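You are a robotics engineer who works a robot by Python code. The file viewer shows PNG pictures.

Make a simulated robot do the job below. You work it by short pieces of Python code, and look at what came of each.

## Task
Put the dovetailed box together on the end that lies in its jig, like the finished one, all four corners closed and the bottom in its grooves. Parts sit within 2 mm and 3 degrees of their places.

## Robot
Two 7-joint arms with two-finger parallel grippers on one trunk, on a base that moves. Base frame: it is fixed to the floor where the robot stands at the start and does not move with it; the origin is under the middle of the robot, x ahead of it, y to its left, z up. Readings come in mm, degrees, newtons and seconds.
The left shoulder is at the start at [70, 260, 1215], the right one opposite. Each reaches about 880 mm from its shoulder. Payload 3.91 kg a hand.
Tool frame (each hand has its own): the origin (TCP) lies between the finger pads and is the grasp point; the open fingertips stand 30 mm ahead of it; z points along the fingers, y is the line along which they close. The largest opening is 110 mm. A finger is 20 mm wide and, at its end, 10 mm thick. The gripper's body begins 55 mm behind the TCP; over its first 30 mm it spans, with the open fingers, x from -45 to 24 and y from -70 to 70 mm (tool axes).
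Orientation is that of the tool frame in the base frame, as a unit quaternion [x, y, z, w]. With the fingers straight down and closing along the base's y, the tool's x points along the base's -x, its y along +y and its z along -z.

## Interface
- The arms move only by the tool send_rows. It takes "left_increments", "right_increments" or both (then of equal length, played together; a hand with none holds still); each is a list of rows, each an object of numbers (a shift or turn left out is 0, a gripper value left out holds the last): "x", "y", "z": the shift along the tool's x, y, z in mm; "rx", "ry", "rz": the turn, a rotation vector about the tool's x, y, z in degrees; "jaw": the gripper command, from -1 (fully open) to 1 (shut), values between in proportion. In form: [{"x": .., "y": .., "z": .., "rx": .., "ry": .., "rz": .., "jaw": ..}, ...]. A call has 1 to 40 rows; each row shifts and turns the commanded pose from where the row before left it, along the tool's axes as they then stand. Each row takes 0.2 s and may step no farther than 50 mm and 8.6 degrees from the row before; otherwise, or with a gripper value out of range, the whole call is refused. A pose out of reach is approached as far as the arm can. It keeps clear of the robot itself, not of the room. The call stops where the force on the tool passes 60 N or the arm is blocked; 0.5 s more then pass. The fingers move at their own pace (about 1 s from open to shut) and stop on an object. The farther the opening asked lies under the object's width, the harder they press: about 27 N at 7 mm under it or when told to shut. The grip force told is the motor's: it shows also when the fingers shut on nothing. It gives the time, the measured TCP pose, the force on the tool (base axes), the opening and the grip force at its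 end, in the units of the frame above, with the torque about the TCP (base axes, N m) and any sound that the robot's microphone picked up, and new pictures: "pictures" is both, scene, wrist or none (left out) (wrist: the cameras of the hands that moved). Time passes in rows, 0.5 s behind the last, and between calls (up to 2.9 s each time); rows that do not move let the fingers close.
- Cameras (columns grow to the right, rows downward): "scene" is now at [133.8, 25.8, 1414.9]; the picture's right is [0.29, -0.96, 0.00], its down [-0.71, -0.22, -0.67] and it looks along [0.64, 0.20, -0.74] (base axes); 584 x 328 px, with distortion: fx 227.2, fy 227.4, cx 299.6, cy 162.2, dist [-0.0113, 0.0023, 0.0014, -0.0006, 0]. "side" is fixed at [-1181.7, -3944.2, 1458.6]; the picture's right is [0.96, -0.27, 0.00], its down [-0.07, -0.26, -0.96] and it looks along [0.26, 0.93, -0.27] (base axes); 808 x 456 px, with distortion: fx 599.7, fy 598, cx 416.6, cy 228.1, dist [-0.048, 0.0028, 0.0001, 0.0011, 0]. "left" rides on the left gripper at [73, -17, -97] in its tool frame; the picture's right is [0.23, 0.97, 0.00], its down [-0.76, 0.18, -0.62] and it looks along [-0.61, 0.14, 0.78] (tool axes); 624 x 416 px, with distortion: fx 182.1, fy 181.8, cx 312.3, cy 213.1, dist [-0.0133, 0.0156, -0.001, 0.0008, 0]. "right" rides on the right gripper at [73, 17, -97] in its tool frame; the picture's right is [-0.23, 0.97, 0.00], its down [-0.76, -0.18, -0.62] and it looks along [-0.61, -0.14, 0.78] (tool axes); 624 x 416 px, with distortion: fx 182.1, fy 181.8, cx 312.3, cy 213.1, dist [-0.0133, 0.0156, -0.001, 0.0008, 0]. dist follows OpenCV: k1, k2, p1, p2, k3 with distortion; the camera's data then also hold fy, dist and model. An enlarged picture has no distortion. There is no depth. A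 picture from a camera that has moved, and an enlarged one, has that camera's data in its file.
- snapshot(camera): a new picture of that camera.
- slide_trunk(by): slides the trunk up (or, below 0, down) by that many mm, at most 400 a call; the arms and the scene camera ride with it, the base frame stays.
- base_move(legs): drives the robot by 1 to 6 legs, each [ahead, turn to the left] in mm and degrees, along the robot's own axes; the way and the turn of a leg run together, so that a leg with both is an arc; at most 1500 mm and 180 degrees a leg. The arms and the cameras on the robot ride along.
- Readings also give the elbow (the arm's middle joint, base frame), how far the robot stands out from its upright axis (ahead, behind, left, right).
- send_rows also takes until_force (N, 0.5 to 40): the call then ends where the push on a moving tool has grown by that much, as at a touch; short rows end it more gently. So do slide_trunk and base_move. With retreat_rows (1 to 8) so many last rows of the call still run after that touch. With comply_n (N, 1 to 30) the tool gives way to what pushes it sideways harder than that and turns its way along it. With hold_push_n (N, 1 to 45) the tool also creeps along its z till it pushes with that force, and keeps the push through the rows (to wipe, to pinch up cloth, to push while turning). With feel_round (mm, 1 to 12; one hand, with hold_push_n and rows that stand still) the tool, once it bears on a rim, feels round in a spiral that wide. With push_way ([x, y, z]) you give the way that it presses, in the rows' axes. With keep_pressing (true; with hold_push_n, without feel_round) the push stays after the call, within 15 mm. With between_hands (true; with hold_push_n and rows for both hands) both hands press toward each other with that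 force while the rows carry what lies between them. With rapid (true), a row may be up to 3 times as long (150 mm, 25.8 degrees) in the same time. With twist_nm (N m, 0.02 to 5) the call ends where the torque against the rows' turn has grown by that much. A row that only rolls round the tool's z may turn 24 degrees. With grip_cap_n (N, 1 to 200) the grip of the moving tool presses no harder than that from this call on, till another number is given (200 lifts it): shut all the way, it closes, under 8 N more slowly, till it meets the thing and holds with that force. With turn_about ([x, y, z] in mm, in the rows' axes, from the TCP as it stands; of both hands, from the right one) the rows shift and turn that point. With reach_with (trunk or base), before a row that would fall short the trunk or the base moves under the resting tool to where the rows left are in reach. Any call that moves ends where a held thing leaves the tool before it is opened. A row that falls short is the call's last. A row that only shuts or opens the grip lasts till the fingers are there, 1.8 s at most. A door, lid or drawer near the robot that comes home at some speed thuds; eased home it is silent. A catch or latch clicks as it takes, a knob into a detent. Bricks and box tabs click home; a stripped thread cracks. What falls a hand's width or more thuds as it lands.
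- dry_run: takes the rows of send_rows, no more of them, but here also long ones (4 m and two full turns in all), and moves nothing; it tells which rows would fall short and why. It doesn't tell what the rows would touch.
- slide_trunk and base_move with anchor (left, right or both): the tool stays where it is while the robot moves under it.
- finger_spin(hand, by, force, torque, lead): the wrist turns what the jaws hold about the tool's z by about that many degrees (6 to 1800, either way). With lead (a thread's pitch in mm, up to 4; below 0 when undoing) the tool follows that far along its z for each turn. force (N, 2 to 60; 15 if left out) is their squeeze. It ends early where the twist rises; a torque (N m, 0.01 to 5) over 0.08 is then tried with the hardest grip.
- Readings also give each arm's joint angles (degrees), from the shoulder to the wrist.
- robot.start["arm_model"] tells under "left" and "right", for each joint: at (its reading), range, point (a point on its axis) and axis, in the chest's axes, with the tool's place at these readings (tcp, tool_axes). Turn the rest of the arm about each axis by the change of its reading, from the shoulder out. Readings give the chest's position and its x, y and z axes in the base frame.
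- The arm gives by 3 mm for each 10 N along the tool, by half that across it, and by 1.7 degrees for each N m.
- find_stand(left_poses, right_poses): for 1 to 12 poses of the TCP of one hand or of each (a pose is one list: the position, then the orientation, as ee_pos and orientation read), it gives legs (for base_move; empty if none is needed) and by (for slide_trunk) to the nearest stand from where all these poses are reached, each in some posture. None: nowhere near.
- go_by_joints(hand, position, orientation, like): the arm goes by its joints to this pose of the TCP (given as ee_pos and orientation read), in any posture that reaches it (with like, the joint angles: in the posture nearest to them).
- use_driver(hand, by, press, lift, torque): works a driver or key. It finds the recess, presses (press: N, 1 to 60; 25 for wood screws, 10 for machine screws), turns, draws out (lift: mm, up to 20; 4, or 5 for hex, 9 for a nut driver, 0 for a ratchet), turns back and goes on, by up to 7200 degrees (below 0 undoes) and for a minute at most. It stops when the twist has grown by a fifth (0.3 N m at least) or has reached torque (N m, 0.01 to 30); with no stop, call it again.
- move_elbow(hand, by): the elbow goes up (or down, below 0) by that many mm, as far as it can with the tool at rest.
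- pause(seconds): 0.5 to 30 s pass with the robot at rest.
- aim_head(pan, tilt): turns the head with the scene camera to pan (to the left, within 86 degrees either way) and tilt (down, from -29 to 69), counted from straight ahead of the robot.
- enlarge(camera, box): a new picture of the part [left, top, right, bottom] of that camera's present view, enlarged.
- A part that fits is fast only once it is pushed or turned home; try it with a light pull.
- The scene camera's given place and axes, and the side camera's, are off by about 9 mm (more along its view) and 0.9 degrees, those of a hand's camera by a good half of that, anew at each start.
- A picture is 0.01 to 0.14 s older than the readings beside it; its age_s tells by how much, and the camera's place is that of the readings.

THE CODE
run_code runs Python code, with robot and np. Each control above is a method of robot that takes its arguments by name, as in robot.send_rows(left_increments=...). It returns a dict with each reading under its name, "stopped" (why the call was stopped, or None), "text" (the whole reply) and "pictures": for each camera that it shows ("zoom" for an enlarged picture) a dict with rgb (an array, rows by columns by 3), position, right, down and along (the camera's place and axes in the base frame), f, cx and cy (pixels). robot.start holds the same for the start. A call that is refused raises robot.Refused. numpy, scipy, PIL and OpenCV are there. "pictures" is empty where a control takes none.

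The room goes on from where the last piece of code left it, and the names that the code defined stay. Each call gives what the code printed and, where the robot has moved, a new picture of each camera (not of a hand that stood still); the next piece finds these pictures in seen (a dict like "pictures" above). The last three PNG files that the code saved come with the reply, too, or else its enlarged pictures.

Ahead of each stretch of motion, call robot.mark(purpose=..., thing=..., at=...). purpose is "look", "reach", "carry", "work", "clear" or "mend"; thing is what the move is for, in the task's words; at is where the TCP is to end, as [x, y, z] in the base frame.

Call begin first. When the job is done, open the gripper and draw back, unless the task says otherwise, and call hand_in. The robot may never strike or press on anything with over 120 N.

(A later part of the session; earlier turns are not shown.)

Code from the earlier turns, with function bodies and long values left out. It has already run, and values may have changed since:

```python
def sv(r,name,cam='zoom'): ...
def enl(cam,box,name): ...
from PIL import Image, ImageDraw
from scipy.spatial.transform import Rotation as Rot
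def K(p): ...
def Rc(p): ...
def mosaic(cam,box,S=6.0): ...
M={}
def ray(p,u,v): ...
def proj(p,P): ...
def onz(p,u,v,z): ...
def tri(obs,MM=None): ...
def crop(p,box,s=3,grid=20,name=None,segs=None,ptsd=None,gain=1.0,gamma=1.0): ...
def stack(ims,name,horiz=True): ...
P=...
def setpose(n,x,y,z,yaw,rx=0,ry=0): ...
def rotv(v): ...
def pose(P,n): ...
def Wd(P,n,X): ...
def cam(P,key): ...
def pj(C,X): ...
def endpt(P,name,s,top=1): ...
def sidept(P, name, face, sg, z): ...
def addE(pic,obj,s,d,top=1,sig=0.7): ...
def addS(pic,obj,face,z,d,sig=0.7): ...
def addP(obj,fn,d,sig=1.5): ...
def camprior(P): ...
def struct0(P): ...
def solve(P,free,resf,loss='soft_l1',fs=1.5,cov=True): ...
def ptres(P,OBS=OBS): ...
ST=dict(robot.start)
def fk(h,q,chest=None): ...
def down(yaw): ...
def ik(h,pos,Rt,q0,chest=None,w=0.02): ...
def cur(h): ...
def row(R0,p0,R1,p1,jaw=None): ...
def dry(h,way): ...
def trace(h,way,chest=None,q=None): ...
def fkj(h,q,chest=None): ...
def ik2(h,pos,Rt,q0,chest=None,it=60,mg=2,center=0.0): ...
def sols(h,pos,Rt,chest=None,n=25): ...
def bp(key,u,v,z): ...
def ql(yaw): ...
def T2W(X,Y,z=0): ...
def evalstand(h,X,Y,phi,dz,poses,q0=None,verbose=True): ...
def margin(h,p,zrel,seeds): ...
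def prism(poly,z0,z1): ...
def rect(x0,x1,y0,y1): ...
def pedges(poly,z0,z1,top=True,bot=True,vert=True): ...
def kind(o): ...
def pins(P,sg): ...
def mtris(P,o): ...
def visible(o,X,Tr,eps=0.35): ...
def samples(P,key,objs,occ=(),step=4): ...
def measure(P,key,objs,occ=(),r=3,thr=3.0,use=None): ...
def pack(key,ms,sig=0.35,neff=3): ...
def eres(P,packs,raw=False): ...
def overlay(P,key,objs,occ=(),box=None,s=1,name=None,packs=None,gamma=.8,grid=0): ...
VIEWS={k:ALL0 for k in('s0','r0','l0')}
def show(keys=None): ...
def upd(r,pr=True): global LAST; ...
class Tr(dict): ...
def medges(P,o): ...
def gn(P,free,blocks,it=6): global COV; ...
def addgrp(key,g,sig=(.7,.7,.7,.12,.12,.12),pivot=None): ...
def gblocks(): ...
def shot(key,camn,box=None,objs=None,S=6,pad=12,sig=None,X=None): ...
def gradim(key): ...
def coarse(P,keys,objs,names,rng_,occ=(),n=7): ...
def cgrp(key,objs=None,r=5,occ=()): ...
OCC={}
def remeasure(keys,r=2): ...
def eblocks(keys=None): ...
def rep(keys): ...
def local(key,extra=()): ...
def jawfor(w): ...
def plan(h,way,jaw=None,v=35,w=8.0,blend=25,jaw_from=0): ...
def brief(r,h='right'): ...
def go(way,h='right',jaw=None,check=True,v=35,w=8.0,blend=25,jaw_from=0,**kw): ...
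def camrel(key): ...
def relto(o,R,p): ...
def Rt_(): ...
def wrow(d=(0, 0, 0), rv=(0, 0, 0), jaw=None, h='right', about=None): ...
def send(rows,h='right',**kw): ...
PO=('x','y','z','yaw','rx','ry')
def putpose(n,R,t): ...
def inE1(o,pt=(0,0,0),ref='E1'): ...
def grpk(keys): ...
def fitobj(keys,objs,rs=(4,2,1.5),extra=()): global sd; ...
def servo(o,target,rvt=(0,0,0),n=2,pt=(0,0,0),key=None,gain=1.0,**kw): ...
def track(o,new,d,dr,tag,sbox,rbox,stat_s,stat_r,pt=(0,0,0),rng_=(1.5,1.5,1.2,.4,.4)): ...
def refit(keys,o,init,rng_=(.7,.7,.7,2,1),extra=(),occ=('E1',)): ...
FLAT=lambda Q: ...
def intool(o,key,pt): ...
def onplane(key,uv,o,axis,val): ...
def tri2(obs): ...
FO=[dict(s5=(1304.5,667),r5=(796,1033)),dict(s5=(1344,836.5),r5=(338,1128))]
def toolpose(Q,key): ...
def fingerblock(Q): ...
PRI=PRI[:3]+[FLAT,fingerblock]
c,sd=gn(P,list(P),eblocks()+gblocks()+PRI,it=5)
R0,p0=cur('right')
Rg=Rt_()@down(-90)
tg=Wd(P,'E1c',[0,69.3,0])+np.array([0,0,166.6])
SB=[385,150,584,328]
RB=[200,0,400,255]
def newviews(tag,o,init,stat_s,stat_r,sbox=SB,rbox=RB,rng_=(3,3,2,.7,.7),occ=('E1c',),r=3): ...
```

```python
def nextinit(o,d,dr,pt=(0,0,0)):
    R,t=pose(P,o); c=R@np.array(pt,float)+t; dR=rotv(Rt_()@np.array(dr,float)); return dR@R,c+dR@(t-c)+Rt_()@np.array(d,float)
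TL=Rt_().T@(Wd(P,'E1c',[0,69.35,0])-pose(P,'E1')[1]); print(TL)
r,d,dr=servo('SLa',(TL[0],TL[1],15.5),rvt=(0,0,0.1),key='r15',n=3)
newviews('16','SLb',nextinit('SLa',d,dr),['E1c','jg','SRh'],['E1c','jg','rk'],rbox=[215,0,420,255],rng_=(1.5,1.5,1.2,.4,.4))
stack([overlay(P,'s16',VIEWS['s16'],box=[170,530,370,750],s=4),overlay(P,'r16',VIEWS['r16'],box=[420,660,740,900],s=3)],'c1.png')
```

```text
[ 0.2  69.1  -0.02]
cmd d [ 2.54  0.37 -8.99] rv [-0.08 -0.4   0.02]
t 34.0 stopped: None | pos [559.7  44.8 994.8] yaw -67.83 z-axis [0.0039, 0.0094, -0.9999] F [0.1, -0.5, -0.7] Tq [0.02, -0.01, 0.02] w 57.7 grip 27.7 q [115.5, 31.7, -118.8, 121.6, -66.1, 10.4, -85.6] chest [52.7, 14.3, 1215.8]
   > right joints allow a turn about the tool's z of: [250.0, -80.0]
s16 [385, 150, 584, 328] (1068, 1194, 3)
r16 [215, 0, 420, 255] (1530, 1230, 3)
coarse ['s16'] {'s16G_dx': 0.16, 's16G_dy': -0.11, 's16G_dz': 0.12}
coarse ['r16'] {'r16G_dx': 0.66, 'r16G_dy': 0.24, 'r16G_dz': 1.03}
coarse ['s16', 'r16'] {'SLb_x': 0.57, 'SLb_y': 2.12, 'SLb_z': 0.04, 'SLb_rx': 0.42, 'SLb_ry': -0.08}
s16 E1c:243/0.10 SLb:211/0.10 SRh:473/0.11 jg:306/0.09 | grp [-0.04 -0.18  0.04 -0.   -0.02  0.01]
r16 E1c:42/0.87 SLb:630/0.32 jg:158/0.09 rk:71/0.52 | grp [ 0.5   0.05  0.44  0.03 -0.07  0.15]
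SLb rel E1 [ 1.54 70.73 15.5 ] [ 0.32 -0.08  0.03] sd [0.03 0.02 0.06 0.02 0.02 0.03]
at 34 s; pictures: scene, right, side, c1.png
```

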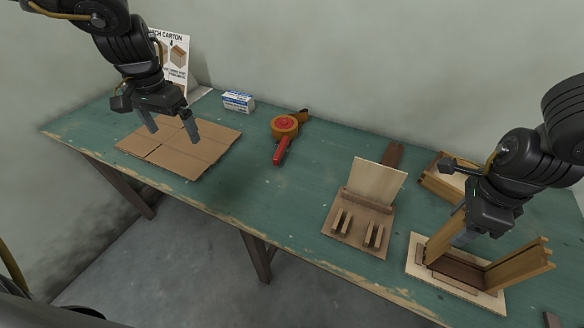

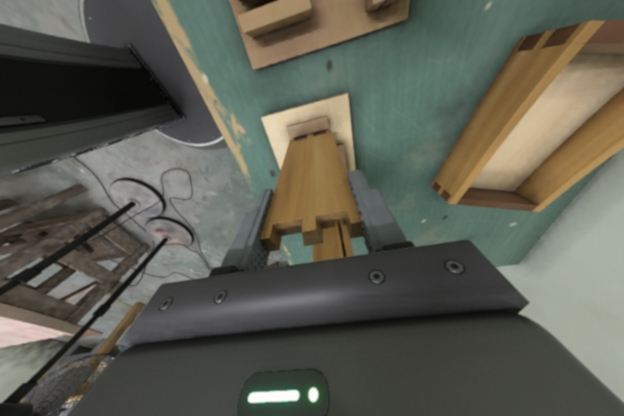

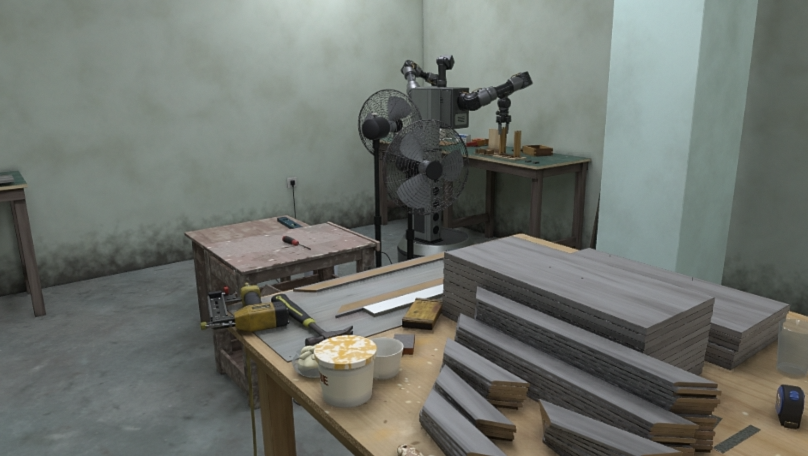

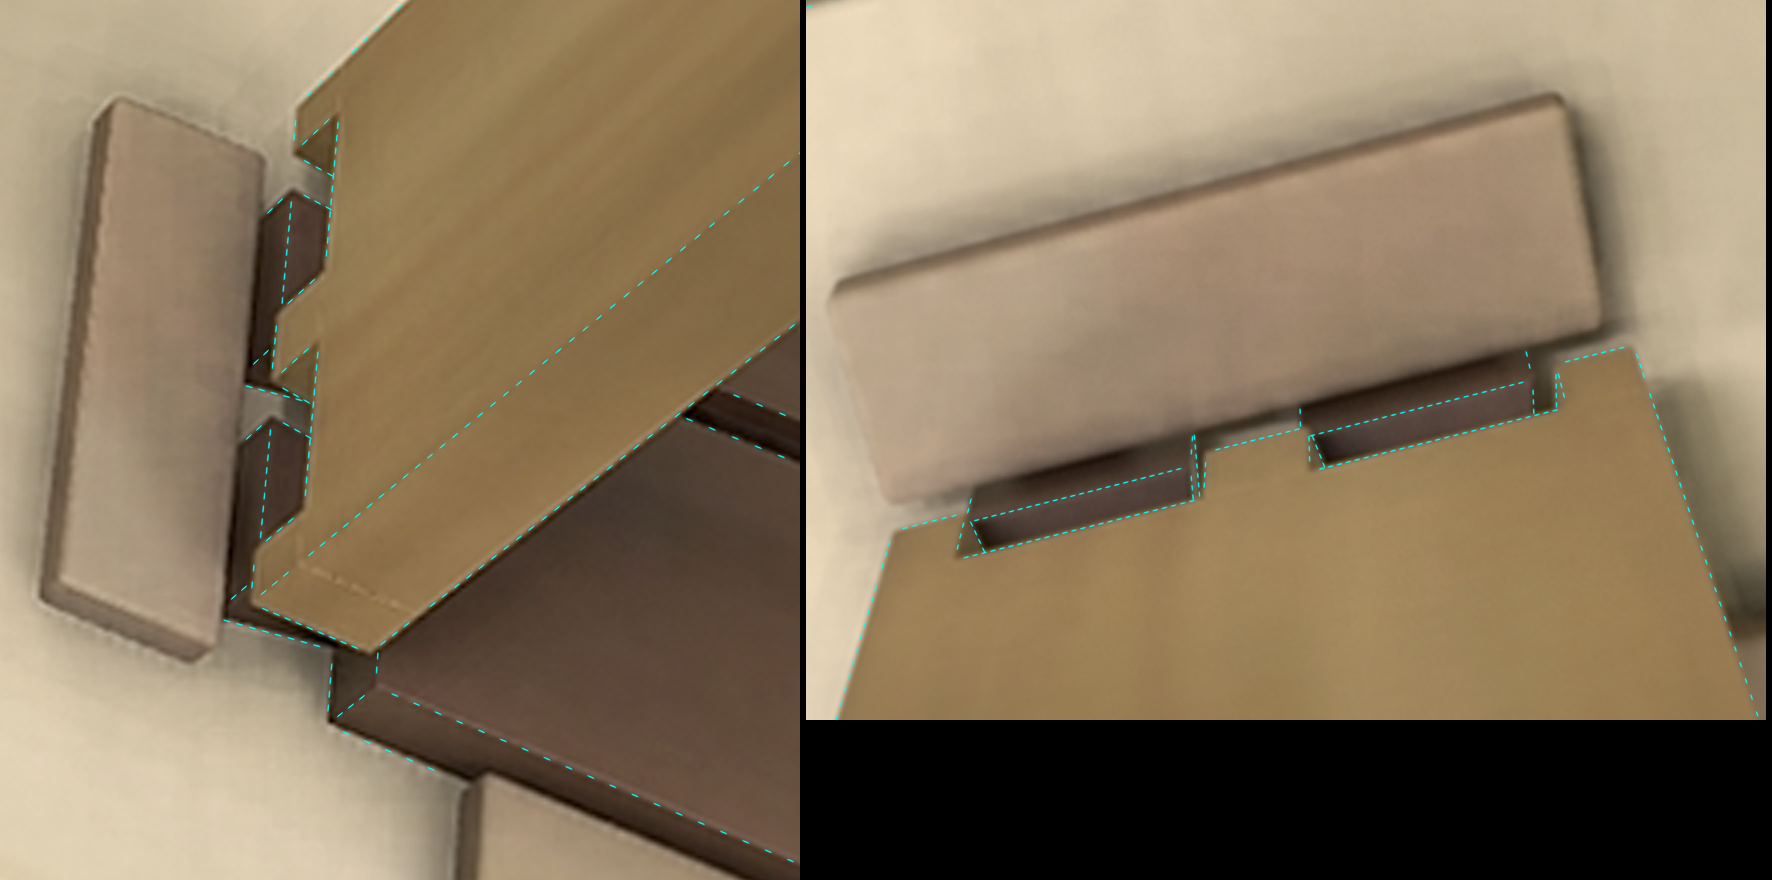

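```python
r=upd(robot.pause(seconds=1.5),False); brief(r)
newviews('17','SLc',pose(P,'SLb'),['E1c','jg','SRh'],['E1c','jg','rk'],rbox=[215,0,420,255],rng_=(1.5,1.5,1.2,.4,.4))
Image.new('RGB',(8,8)).save('c1.png')
```

```text
t 35.5 stopped: None | pos [559.6  44.6 994.9] yaw -67.83 z-axis [0.0039, 0.0094, -0.9999] F [0.1, 0.4, -2.3] Tq [-0.01, 0.01, 0.01] w 57.7 grip 26.6 q [115.5, 31.7, -118.8, 121.6, -66.2, 10.4, -85.6] chest [52.7, 14.2, 1215.8]
s17 [385, 150, 584, 328] (1068, 1194, 3)
r17 [215, 0, 420, 255] (1530, 1230, 3)
coarse ['s17'] {'s17G_dx': 0.13, 's17G_dy': -0.05, 's17G_dz': 0.17}
coarse ['r17'] {'r17G_dx': 0.77, 'r17G_dy': 0.29, 'r17G_dz': 1.08}
coarse ['s17', 'r17'] {'SLc_x': -0.24, 'SLc_y': -0.17, 'SLc_z': 0.1, 'SLc_rx': 0.06, 'SLc_ry': -0.04}
s17 E1c:238/0.09 SLc:207/0.09 SRh:476/0.11 jg:309/0.08 | grp [-0.03 -0.2   0.02 -0.01 -0.02  0.02]
r17 E1c:41/0.88 SLc:629/0.32 jg:161/0.11 rk:71/0.66 | grp [ 0.61  0.08  0.48  0.03 -0.06  0.15]
SLc rel E1 [ 1.3  70.56 15.55] [ 0.31 -0.06  0.03] sd [0.03 0.02 0.06 0.02 0.02 0.03]
at 36 s; pictures: scene, side, c1.png
```

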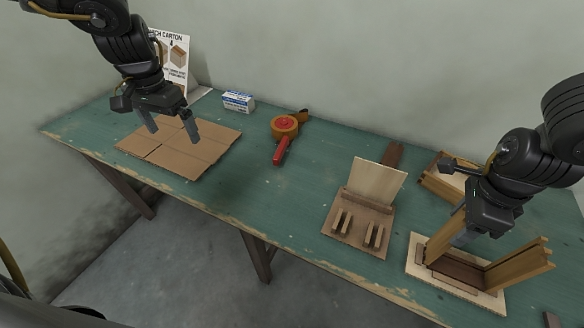

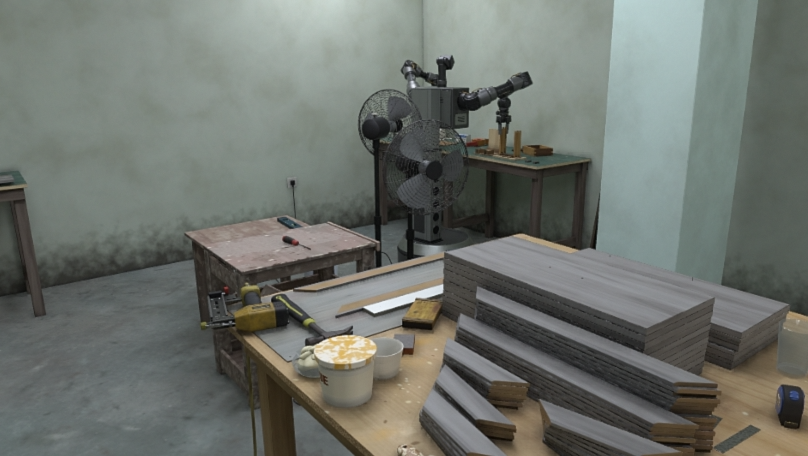

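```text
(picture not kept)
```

```python
r,d,dr=servo('SLc',(TL[0],TL[1],13.4),rvt=(0,0,0.05),key='r17',n=2,gain=0.8)
r=upd(robot.pause(seconds=0.6),False)
newviews('18','SLd',nextinit('SLc',d,dr),['E1c','jg','SRh'],['E1c','jg','rk'],rbox=[215,0,420,255],rng_=(1.5,1.5,1.2,.4,.4))
print('moved',inE1('SLd')[0]-inE1('SLc')[0],inE1('SLd')[1]-inE1('SLc')[1])
stack([overlay(P,'s18',VIEWS['s18'],box=[170,530,370,750],s=3),overlay(P,'r18',VIEWS['r18'],box=[420,660,740,900],s=2.5)],'c1.png')
```

```text
cmd d [-0.88 -1.17 -1.72] rv [-0.25  0.05  0.01]
t 36.2 stopped: None | pos [559.5  43.4 992.8] yaw -67.98 z-axis [0.0111, 0.0022, -0.9999] F [-0.1, -0.9, -0.8] Tq [0.02, -0.01, 0.03] w 57.6 grip 26.7 q [115.3, 31.4, -118.9, 121.9, -66.4, 9.9, -85.1] chest [52.6, 14.2, 1215.8]
   > right joints allow a turn about the tool's z of: [250.0, -90.0]
s18 [385, 150, 584, 328] (1068, 1194, 3)
r18 [215, 0, 420, 255] (1530, 1230, 3)
coarse ['s18'] {'s18G_dx': 0.18, 's18G_dy': -0.1, 's18G_dz': 0.16}
coarse ['r18'] {'r18G_dx': 0.3, 'r18G_dy': 0.36, 'r18G_dz': 1.16}
coarse ['s18', 'r18'] {'SLd_x': 0.58, 'SLd_y': -0.19, 'SLd_z': -0.43, 'SLd_rx': -0.09, 'SLd_ry': -0.23}
s18 E1c:238/0.09 SLd:205/0.10 SRh:473/0.10 jg:310/0.08 | grp [ 0.   -0.25  0.02 -0.01 -0.02  0.02]
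r18 E1c:45/0.92 SLd:635/0.33 jg:162/0.12 rk:73/0.64 | grp [ 0.39  0.35  0.9  -0.02  0.06 -0.04]
SLd rel E1 [ 0.88 68.94 13.37] [-0.14 -0.22  0.04] sd [0.03 0.02 0.05 0.02 0.02 0.03]
moved [-0.42 -1.62 -2.18] [-0.45 -0.16  0.01]
at 37 s; pictures: scene, side, c1.png
```

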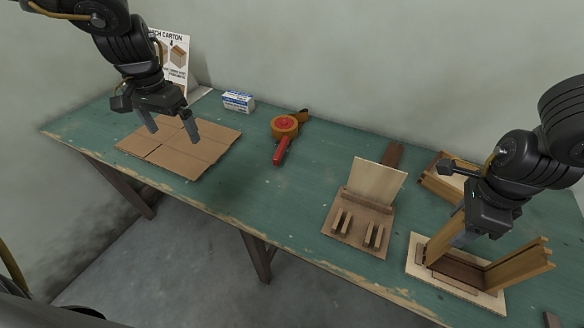

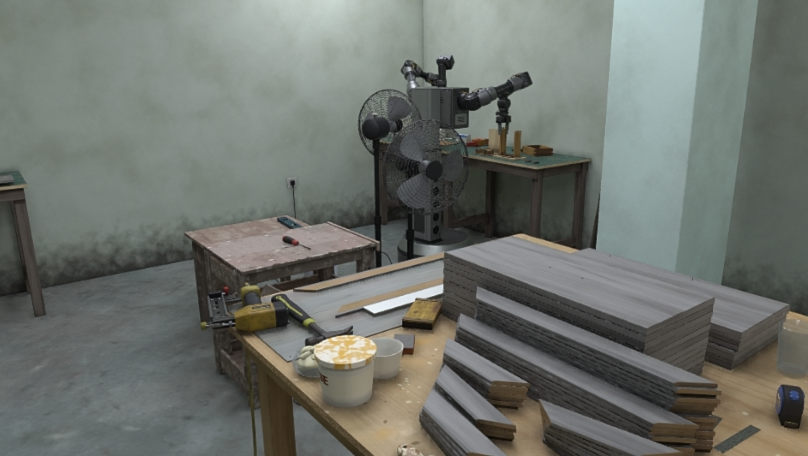

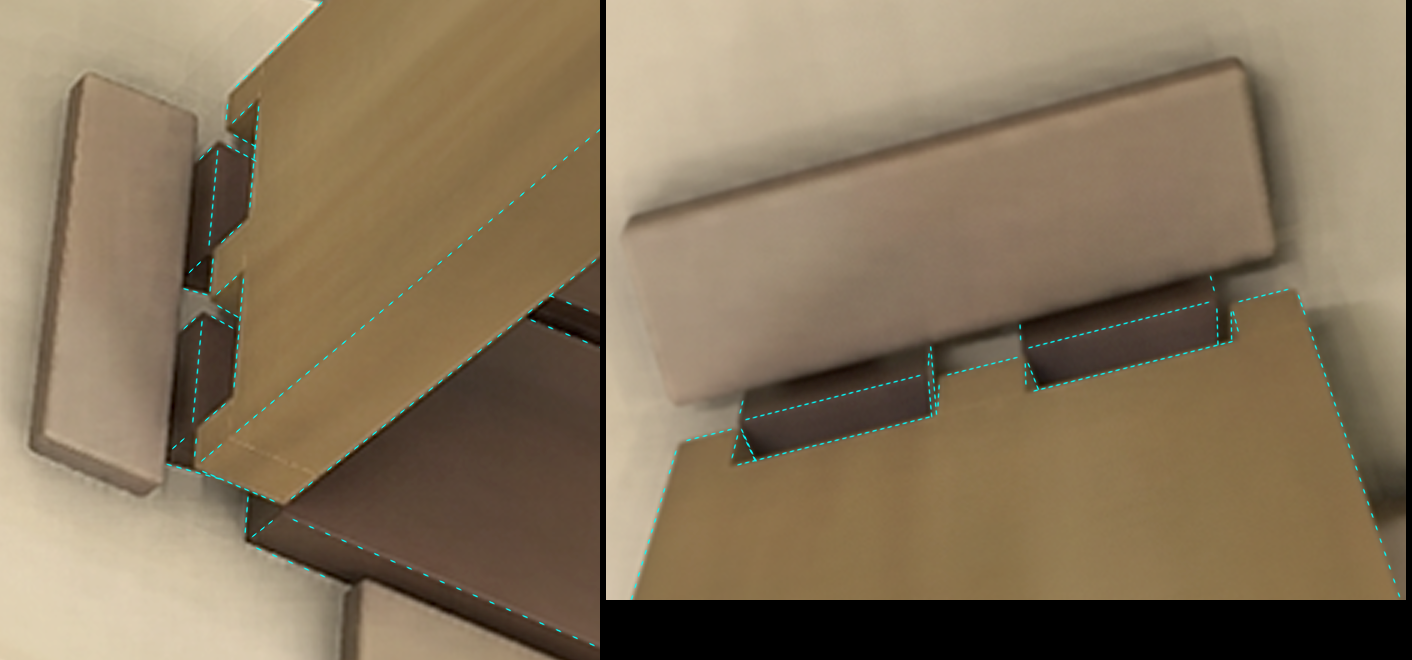

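```python
r,d,dr=servo('SLd',(TL[0],TL[1],12.8),rvt=(-0.08,-0.05,0.04),key='r18',n=1,gain=0.9)
r=upd(robot.pause(seconds=0.6),False)
newviews('19','SLe',nextinit('SLd',d,dr),['E1c','jg','SRh'],['E1c','jg','rk'],rbox=[215,0,420,255],rng_=(1.5,1.5,1.2,.4,.4))
print('moved',inE1('SLe')[0]-inE1('SLd')[0],inE1('SLe')[1]-inE1('SLd')[1])
stack([overlay(P,'s19',VIEWS['s19'],box=[170,530,370,750],s=3),overlay(P,'r19',VIEWS['r19'],box=[420,660,740,900],s=2.5)],'c1.png')
```

```text
cmd d [-0.62  0.14 -0.51] rv [ 0.05  0.15 -0.  ]
t 37.5 stopped: None | pos [559.6  42.8 992.1] yaw -67.98 z-axis [0.0111, 0.0022, -0.9999] F [-0.3, -0.4, -1.3] Tq [0.0, 0.01, 0.0] w 57.6 grip 27.5 q [115.2, 31.5, -118.9, 122.0, -66.3, 9.8, -85.0] chest [52.6, 14.1, 1215.8]
   > right joints allow a turn about the tool's z of: [250.0, -90.0]
s19 [385, 150, 584, 328] (1068, 1194, 3)
r19 [215, 0, 420, 255] (1530, 1230, 3)
coarse ['s19'] {'s19G_dx': 0.15, 's19G_dy': -0.08, 's19G_dz': 0.04}
coarse ['r19'] {'r19G_dx': 0.8, 'r19G_dy': 1.92, 'r19G_dz': 0.44}
coarse ['s19', 'r19'] {'SLe_x': 0.2, 'SLe_y': -0.22, 'SLe_z': -0.22, 'SLe_rx': 0.04, 'SLe_ry': -0.25}
s19 E1c:232/0.10 SLe:204/0.12 SRh:474/0.11 jg:304/0.08 | grp [-0.02 -0.27 -0.08 -0.01 -0.01  0.02]
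r19 E1c:41/0.90 SLe:625/0.34 jg:162/0.12 rk:73/0.72 | grp [ 0.62  1.59 -0.15  0.07 -0.04  0.05]
SLe rel E1 [ 0.41 68.72 12.62] [-0.15 -0.24  0.05] sd [0.03 0.02 0.06 0.02 0.02 0.03]
moved [-0.47 -0.22 -0.74] [-0.01 -0.02  0.  ]
at 38 s; pictures: scene, side, c1.png
```

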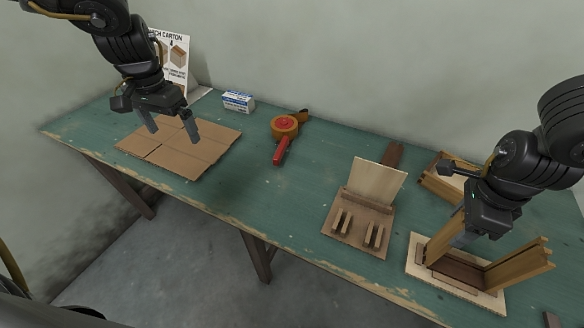

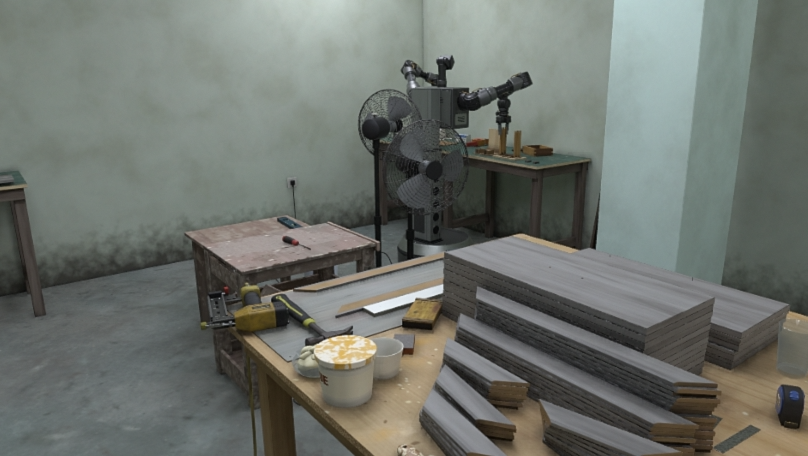

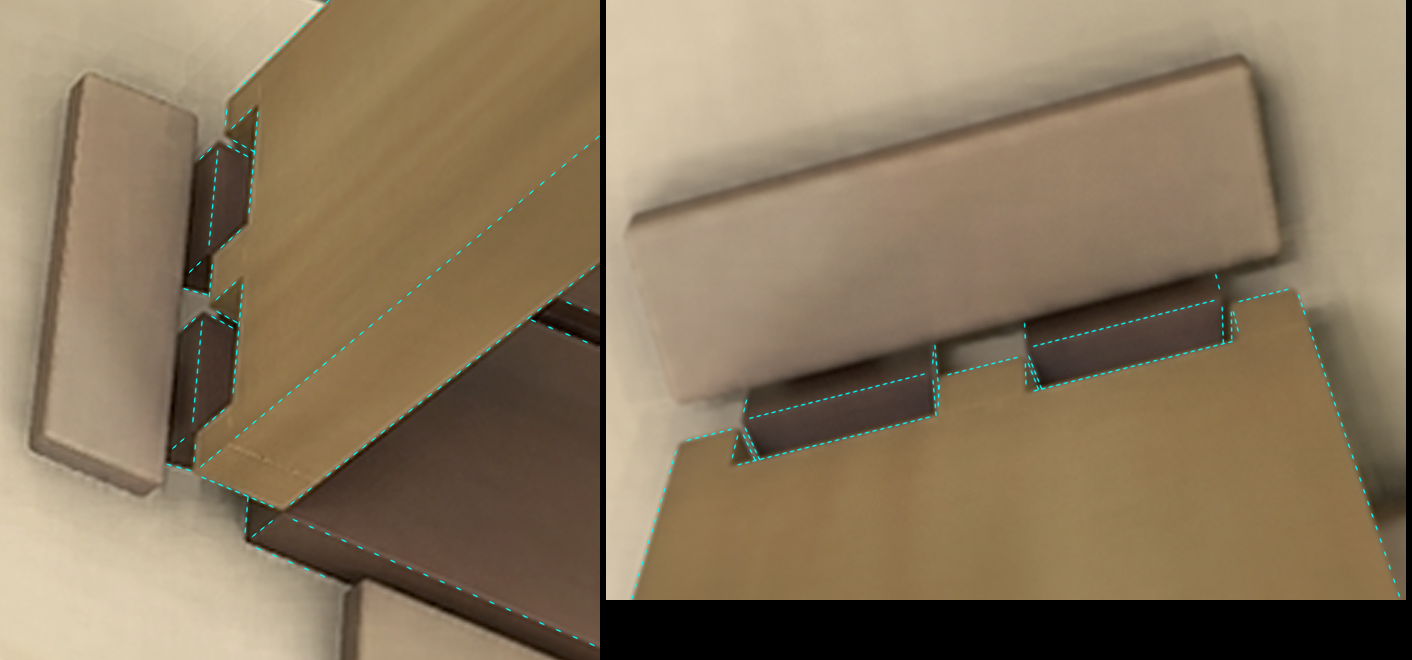

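```python
robot.mark(purpose='work',thing='press the left side home in the end',at=[559.6,42.8,979.0])
rows=[wrow((-0.1,0.4,-0.4))]+[wrow((0,0,-1.5)) for _ in range(11)]
r=send(rows,until_force=8)
r=upd(robot.pause(seconds=0.6),False)
dz=ST['right_ee_pos'][2]-992.1
newviews('20','SLf',nextinit('SLe',(-.1,.4,dz),(0,0,0)),['E1c','jg','SRh'],['E1c','jg','rk'],rbox=[215,0,420,255],rng_=(1.5,1.5,1.2,.4,.4))
stack([crop(M['s20'],[170,530,370,750],3,grid=0,gamma=.8),crop(M['r20'],[420,660,740,900],2.5,grid=0,gamma=.8)],'c1.png')
```

```text
t 41.2 stopped: stopped in row 12 (right hand): the force on the tool changed by as much as was asked; the commanded pose now lies on the row's line, as far along as the tool got | pos [559.3  44.2 979.9] yaw -67.98 z-axis [0.0111, 0.0022, -0.9999] F [-0.1, -0.4, 0.5] Tq [-0.03, 0.03, 0.01] w 57.6 grip 27.2 q [113.5, 31.2, -119.2, 121.5, -66.0, 8.2, -85.3] chest [52.5, 14.1, 1215.7]
   > right joints allow a turn about the tool's z of: [260.0, -80.0]
   > stopped in row 12 (right hand): the force on the tool changed by as much as was asked; the commanded pose now lies on the row's line, as far along as the tool got
s20 [385, 150, 584, 328] (1068, 1194, 3)
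r20 [215, 0, 420, 255] (1530, 1230, 3)
coarse ['s20'] {'s20G_dx': 0.01, 's20G_dy': -0.0, 's20G_dz': 0.21}
coarse ['r20'] {'r20G_dx': 0.01, 'r20G_dy': -0.07, 'r20G_dz': 0.62}
coarse ['s20', 'r20'] {'SLf_x': 0.3, 'SLf_y': 0.44, 'SLf_z': 0.02, 'SLf_rx': 0.04, 'SLf_ry': -0.07}
s20 E1c:209/0.28 SLf:182/0.14 SRh:475/0.16 jg:306/0.15 | grp [-0.1  -0.51  0.1  -0.   -0.01  0.05]
r20 SLf:614/0.36 jg:159/0.11 rk:83/0.88 | grp [-0.14 -0.24  0.01  0.03 -0.02  0.03]
SLf rel E1 [ 0.79 69.45  0.35] [-0.16 -0.24  0.07] sd [0.03 0.02 0.06 0.03 0.02 0.03]
at 42 s; pictures: scene, right, side, c1.png
```

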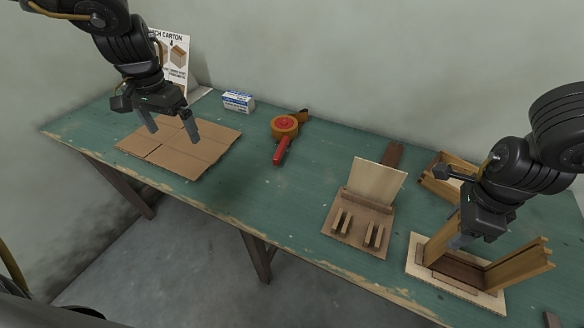

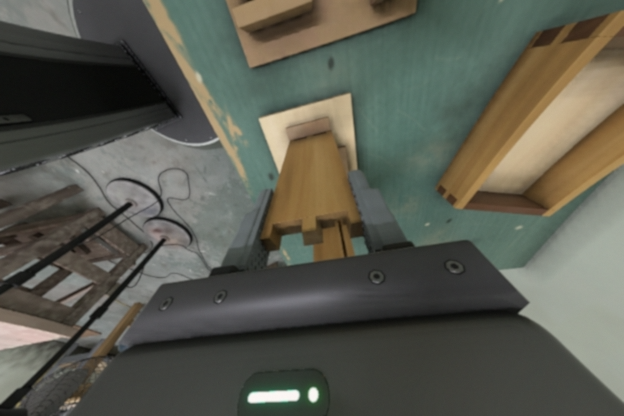

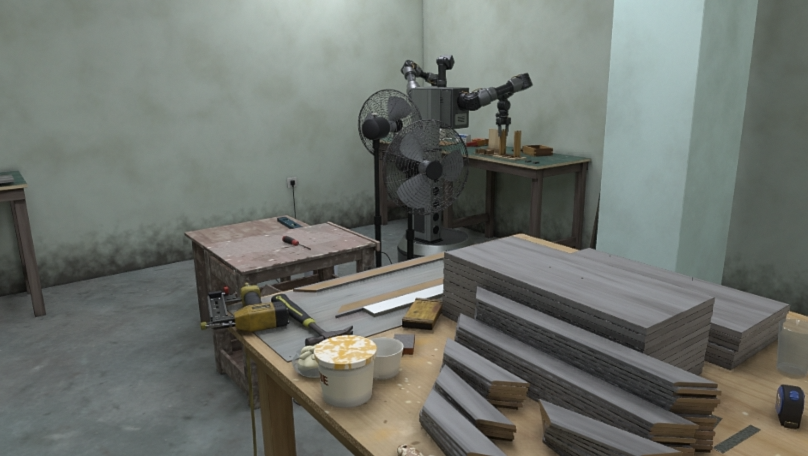

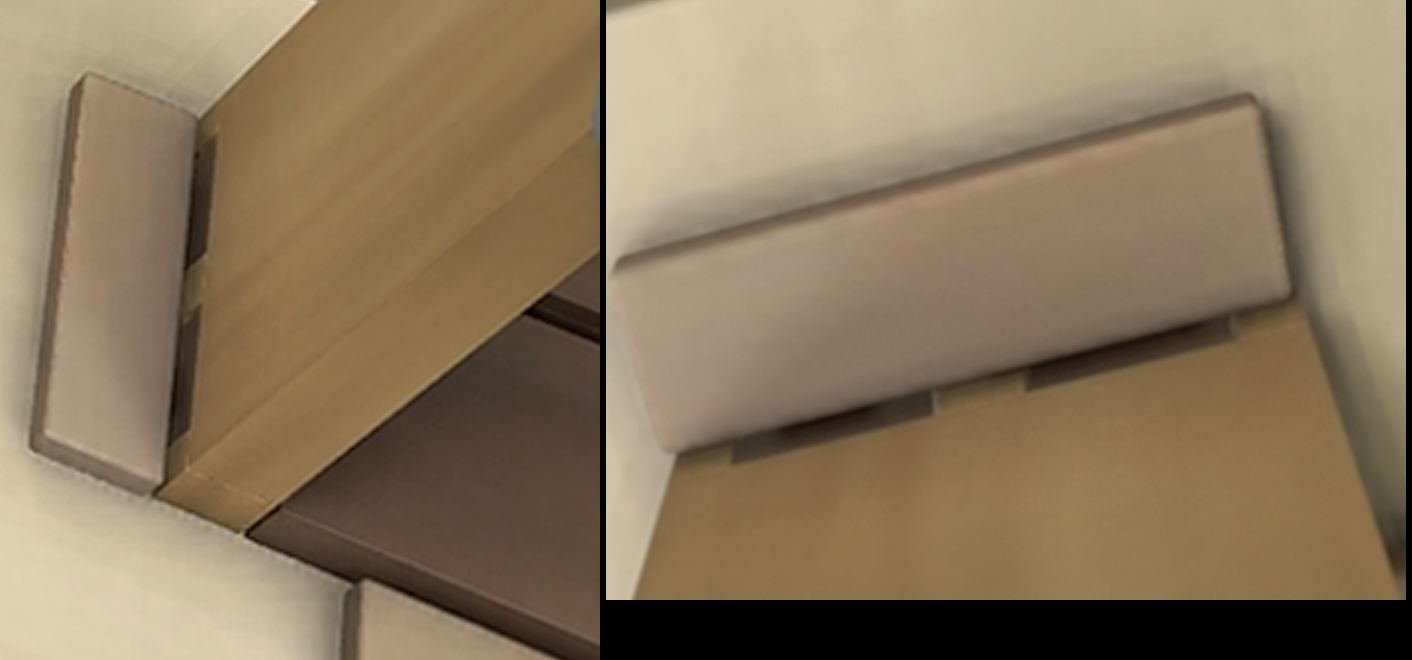

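```python
R0,p0=cur('right')
YW=P['B_yaw']-90
tgt=np.array([P['B_x'],P['B_y'],P['B_z']+P['Bl']-20]); print(tgt,YW)
robot.mark(purpose='clear',thing='left side',at=[float(p0[0]),float(p0[1]),1060.])
r=send([dict(jaw=jawfor(82))])
robot.mark(purpose='reach',thing='bottom in the rack',at=[float(v) for v in tgt])
r=go([(np.r_[p0[:2],1064],R0),(np.r_[tgt[:2],1050],YW),(tgt,YW)],v=32,blend=18,jaw=jawfor(30),jaw_from=5)
r=upd(robot.pause(seconds=0.6),False)
shot('s21','scene',[310,130,584,328]); shot('r21','right',[150,0,500,260],S=4)
putpose('SLg',Rt_(),Wd(P,'E1',[0.7,69.45,0.1])); putpose('E1d',*pose(P,'E1c')); putpose('SRi',*pose(P,'SRh'))
VIEWS['s21']=['E1d','SRi','SLg','E2','B','rk','jg']; VIEWS['r21']=['B','rk']
for k in('s21','r21'): cgrp(k,r=3); local(k)
rep(['s21','r21']); print(relto('B',*camrel('r21')))
overlay(P,'s21',VIEWS['s21'],name='c1.png',s=.9); overlay(P,'r21',['B','rk','SLg','jg'],name='c2.png');
```

```text
[584.07 249.61 961.42] -67.75685053859836
t 42.5 stopped: None | pos [559.3  44.5 979.8] yaw -67.98 z-axis [0.0111, 0.0022, -0.9999] F [0.2, -0.4, 0.0] Tq [-0.02, -0.01, -0.03] w 81.6 grip 0.0 q [113.5, 31.1, -119.2, 121.5, -66.0, 8.2, -85.3] chest [52.6, 14.2, 1215.8]
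   > right joints allow a turn about the tool's z of: [260.0, -80.0]
t 45.8 stopped: None | pos [584.4 249.3 959. ] yaw -67.57 z-axis [-0.0044, 0.0006, -1.0] F [0.8, -0.6, 0.1] Tq [-0.02, 0.01, 0.0] w 30.1 grip 0.1 q [105.9, 1.3, -119.9, 77.4, -64.2, 22.0, -95.7] chest [52.1, 13.5, 1213.8]
   > right joints allow a turn about the tool's z of: [270.0, -90.0]
s21 [310, 130, 584, 328] (1188, 1644, 3)
r21 [150, 0, 500, 260] (1040, 1400, 3)
coarse ['s21'] {'s21G_dx': -0.11, 's21G_dy': -0.08, 's21G_dz': 0.28}
coarse ['r21'] {'r21G_dx': -0.01, 'r21G_dy': 1.46, 'r21G_dz': -0.69}
s21 B:158/0.12 E1d:210/0.30 E2:2/2.92 SLg:320/0.10 SRi:471/0.21 jg:309/0.14 rk:245/0.11 | grp [-0.15  0.56  0.18 -0.02 -0.01 -0.05]
r21 B:185/0.55 rk:162/0.20 | grp [-0.07  1.34 -0.96  0.    0.04  0.08]
(array([  0.62,   1.08, 152.34]), array([0.21, 0.17, 0.27]))
at 46 s; pictures: scene, right, side, c1.png, c2.png
```

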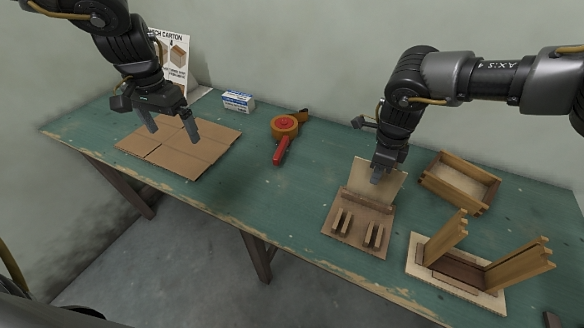

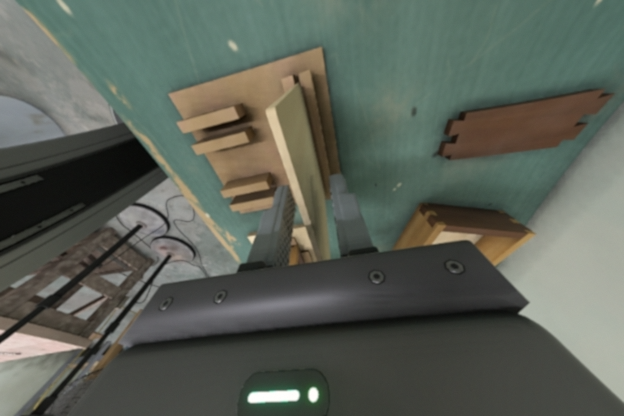

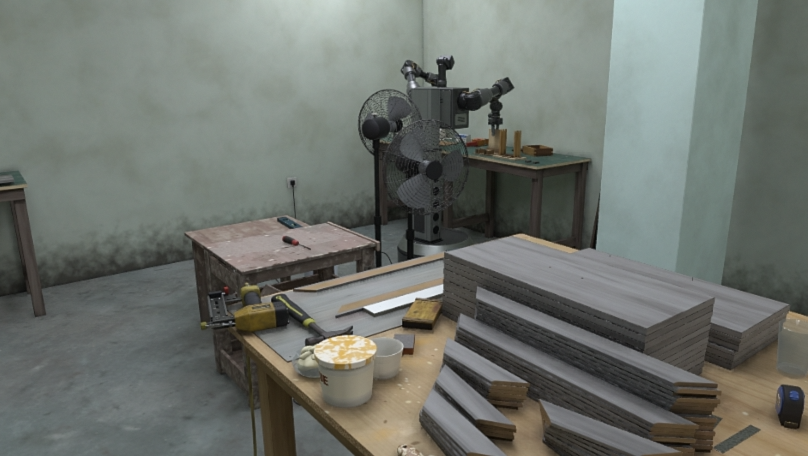

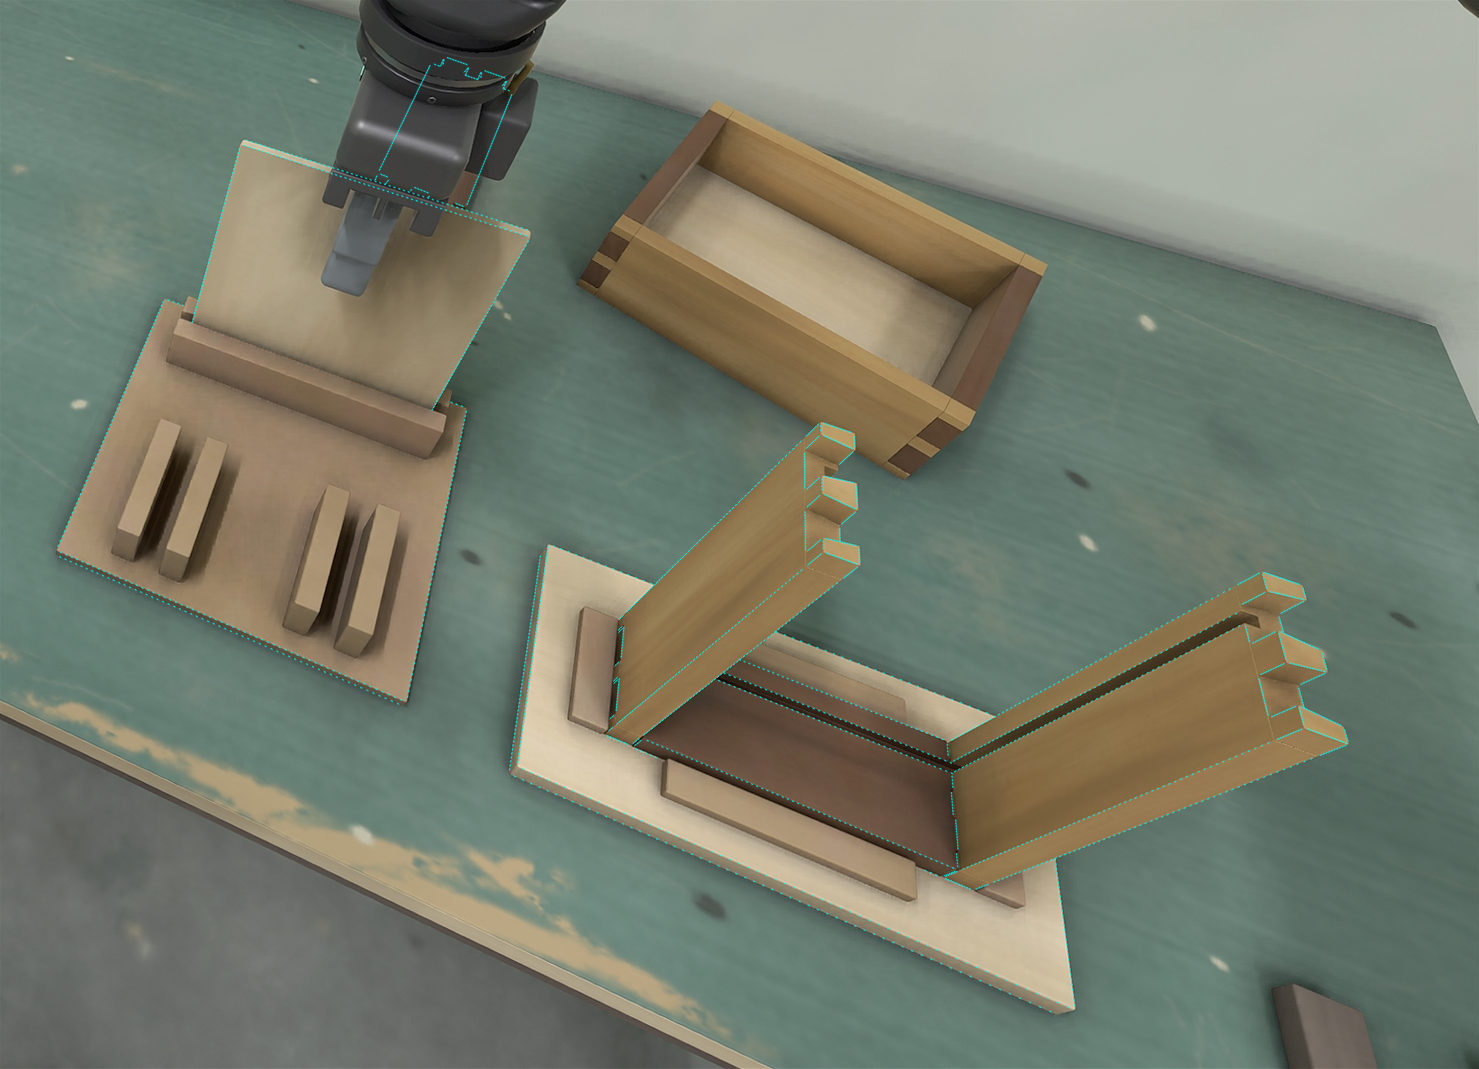

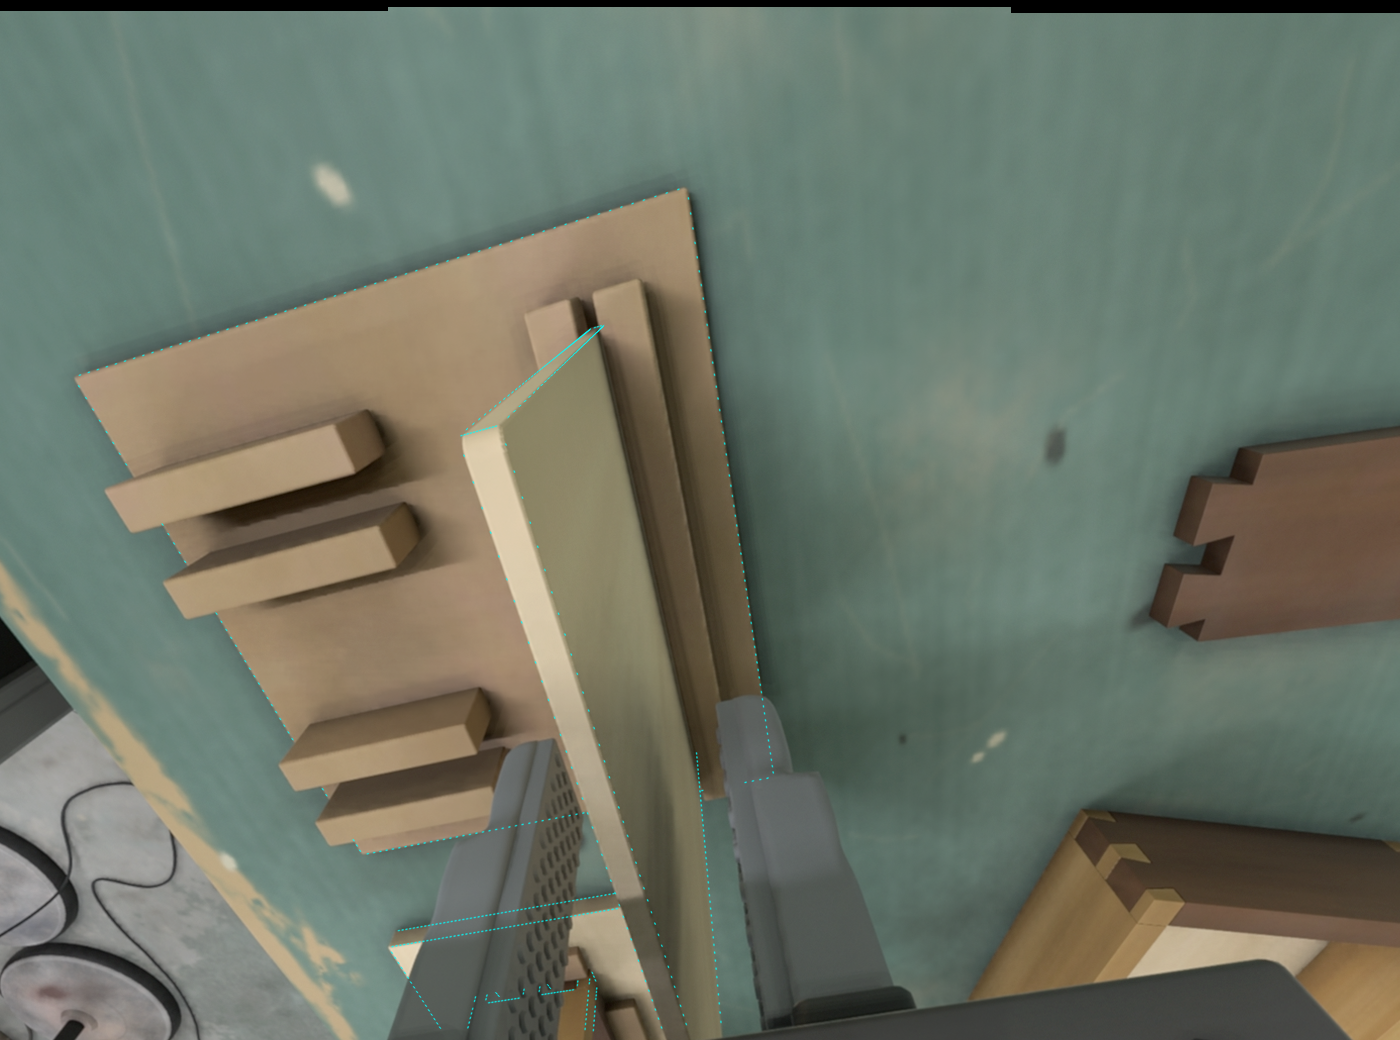

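```python
def upright(o,z=0.1,s=.04): return lambda Q:[(Q[o+'_z']-Q['E1_z']-z)/.1,Q[o+'_rx']/s,Q[o+'_ry']/s]
VIEWS['s21']=['E1d','SRi','SLg','B','rk','jg']
for rr in(2,1.5):
    remeasure(['s21'],rr); c,sd=gn(P,grpk(['s21'])+[o+'_'+k for o in('E1d','SRi','SLg') for k in PO],eblocks(['s21'])+gblocks()+[upright('E1d',0),upright('SRi'),upright('SLg')])
rep(['s21'])
for o in('E1d','SRi','SLg'): print(o,*inE1(o))
def groove(SLo,SRo,z=178.1):
    a=inE1(SLo,(16.6,-5.8,z))[0]; b=inE1(SRo,(16.6,5.8,z))[0]
    return (a+b)/2,np.degrees(np.arctan2(-(a-b)[0],(a-b)[1])),(a-b)[1]
gc,gy,gw=groove('SLg','SRi'); print(gc,gy,gw)
r=send([dict(jaw=1.0),{}])
R0,p0=cur('right')
Rg=Rt_()@rotv([0.2,0,gy])@down(-90)
tg=pose(P,'E1')[1]+Rt_()@np.array([gc[0],gc[1]+1.0,0])+[0,0,152.3]; print(tg)
top=190+20
robot.mark(purpose='carry',thing='bottom into the grooves of the sides',at=[float(v) for v in tg+[0,0,6.9]])
mid=p0+(tg-p0)*0.22; mid[2]=tg[2]+top
if 3<ST['right_width']<5 or ST['right_finger_force']>15:
    r=go([(p0+[0,0,70],R0),(mid,Rg),(tg+[0,0,top+4],Rg),(tg+[0,0,190+2],Rg)],v=30,blend=18)
    r=upd(robot.pause(seconds=0.6),False)
```

```text
s21 B:159/0.13 E1d:210/0.09 SLg:320/0.09 SRi:472/0.11 jg:309/0.11 rk:245/0.12 | grp [-0.04  0.39  0.09 -0.01 -0.01 -0.04]
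E1d [ 0.52 -0.66  0.03] [-0.   -0.03 -0.02]
SRi [  0.64 -69.97   0.14] [-0.01 -0.02 -0.31]
SLg [ 0.79 69.48  0.14] [0.04 0.   0.02]
[ 17.31  -0.34 178.24] -0.07778767877707103 127.77334686175877
t 47.4 stopped: None | pos [584.5 249.8 959.3] yaw -67.57 z-axis [-0.0017, 0.0011, -1.0] F [0.1, 0.1, -0.1] Tq [-0.01, -0.1, -0.03] w 3.5 grip 27.4 q [105.9, 1.3, -119.9, 77.4, -64.2, 21.9, -95.6] chest [52.0, 13.7, 1213.8]
   > right joints allow a turn about the tool's z of: [270.0, -90.0]
[602.01 -13.03 964.42]
t 51.3 stopped: None | pos [ 602.3  -13.  1158.1] yaw -67.57 z-axis [-0.0055, -0.0011, -1.0] F [0.1, 0.0, -0.8] Tq [0.01, 0.01, -0.03] w 3.5 grip 27.4 q [141.6, 36.3, -126.9, 113.8, -71.6, 35.5, -102.7] chest [51.9, 13.6, 1213.8]
   > right joints allow a turn about the tool's z of: [270.0, -70.0]
at 52 s; pictures: scene, right, side
```

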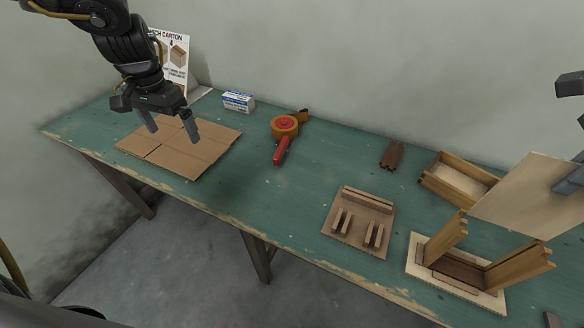

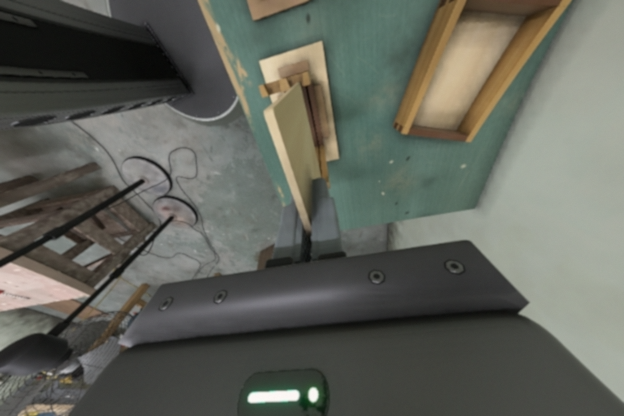

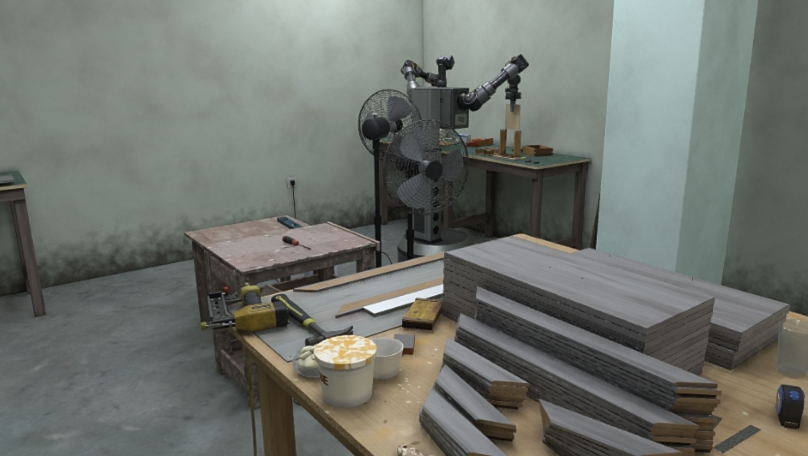

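```python
BOX=['E1d','SRi','SLg','jg']
newviews('22','Ba',(Rt_(),pose(P,'E1')[1]+Rt_()@np.array([gc[0],gc[1],193.5])),BOX+['rk'],BOX+['rk'],sbox=[310,130,584,328],rbox=[235,0,360,240],rng_=(3,3,2,.7,.7),occ=('SLg','SRi'))
for s in(1,-1): print('corner',s,inE1('Ba',(0,s*67.5,0))[0])
print('grooves',inE1('SLg',(16.6,-0.8,178.1))[0],inE1('SRi',(16.6,0.8,178.1))[0])
overlay(P,'s22',VIEWS['s22'],box=[800,80,1644,900],s=1.5,name='c1.png'); overlay(P,'r22',VIEWS['r22'],box=[100,200,650,1440],name='c2.png'); overlay(P,'r22',VIEWS['r22'],box=[130,380,530,660],s=3.5,name='c3.png');
```

```text
s22 [310, 130, 584, 328] (1188, 1644, 3)
r22 [235, 0, 360, 240] (1440, 750, 3)
coarse ['s22'] {'s22G_dx': 0.02, 's22G_dy': 0.1, 's22G_dz': 0.22}
coarse ['r22'] {'r22G_dx': 2.62, 'r22G_dy': 0.32, 'r22G_dz': 1.11}
coarse ['s22', 'r22'] {'Ba_x': -0.26, 'Ba_y': 0.95, 'Ba_z': -0.02, 'Ba_rx': 0.06, 'Ba_ry': 0.22}
s22 Ba:198/0.66 E1d:210/0.09 SLg:322/0.09 SRi:455/0.12 jg:308/0.10 rk:246/0.12 | grp [ 0.    0.53  0.04 -0.   -0.01 -0.05]
r22 Ba:204/0.44 E1d:178/0.31 SLg:294/0.37 SRi:95/0.24 jg:133/0.14 rk:77/1.24 | grp [ 2.42  0.18  0.81  0.04 -0.05  0.05]
Ba rel E1 [ 17.49   0.54 193.46] [0.02 0.29 0.3 ] sd [0.02 0.02 0.06 0.02 0.01 0.01]
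corner 1 [ 17.13  68.04 193.48]
corner -1 [ 17.84 -66.96 193.43]
grooves [ 17.39  68.55 178.24] [ 17.2  -69.23 178.24]
at 52 s; pictures: c1.png, c2.png, c3.png
```

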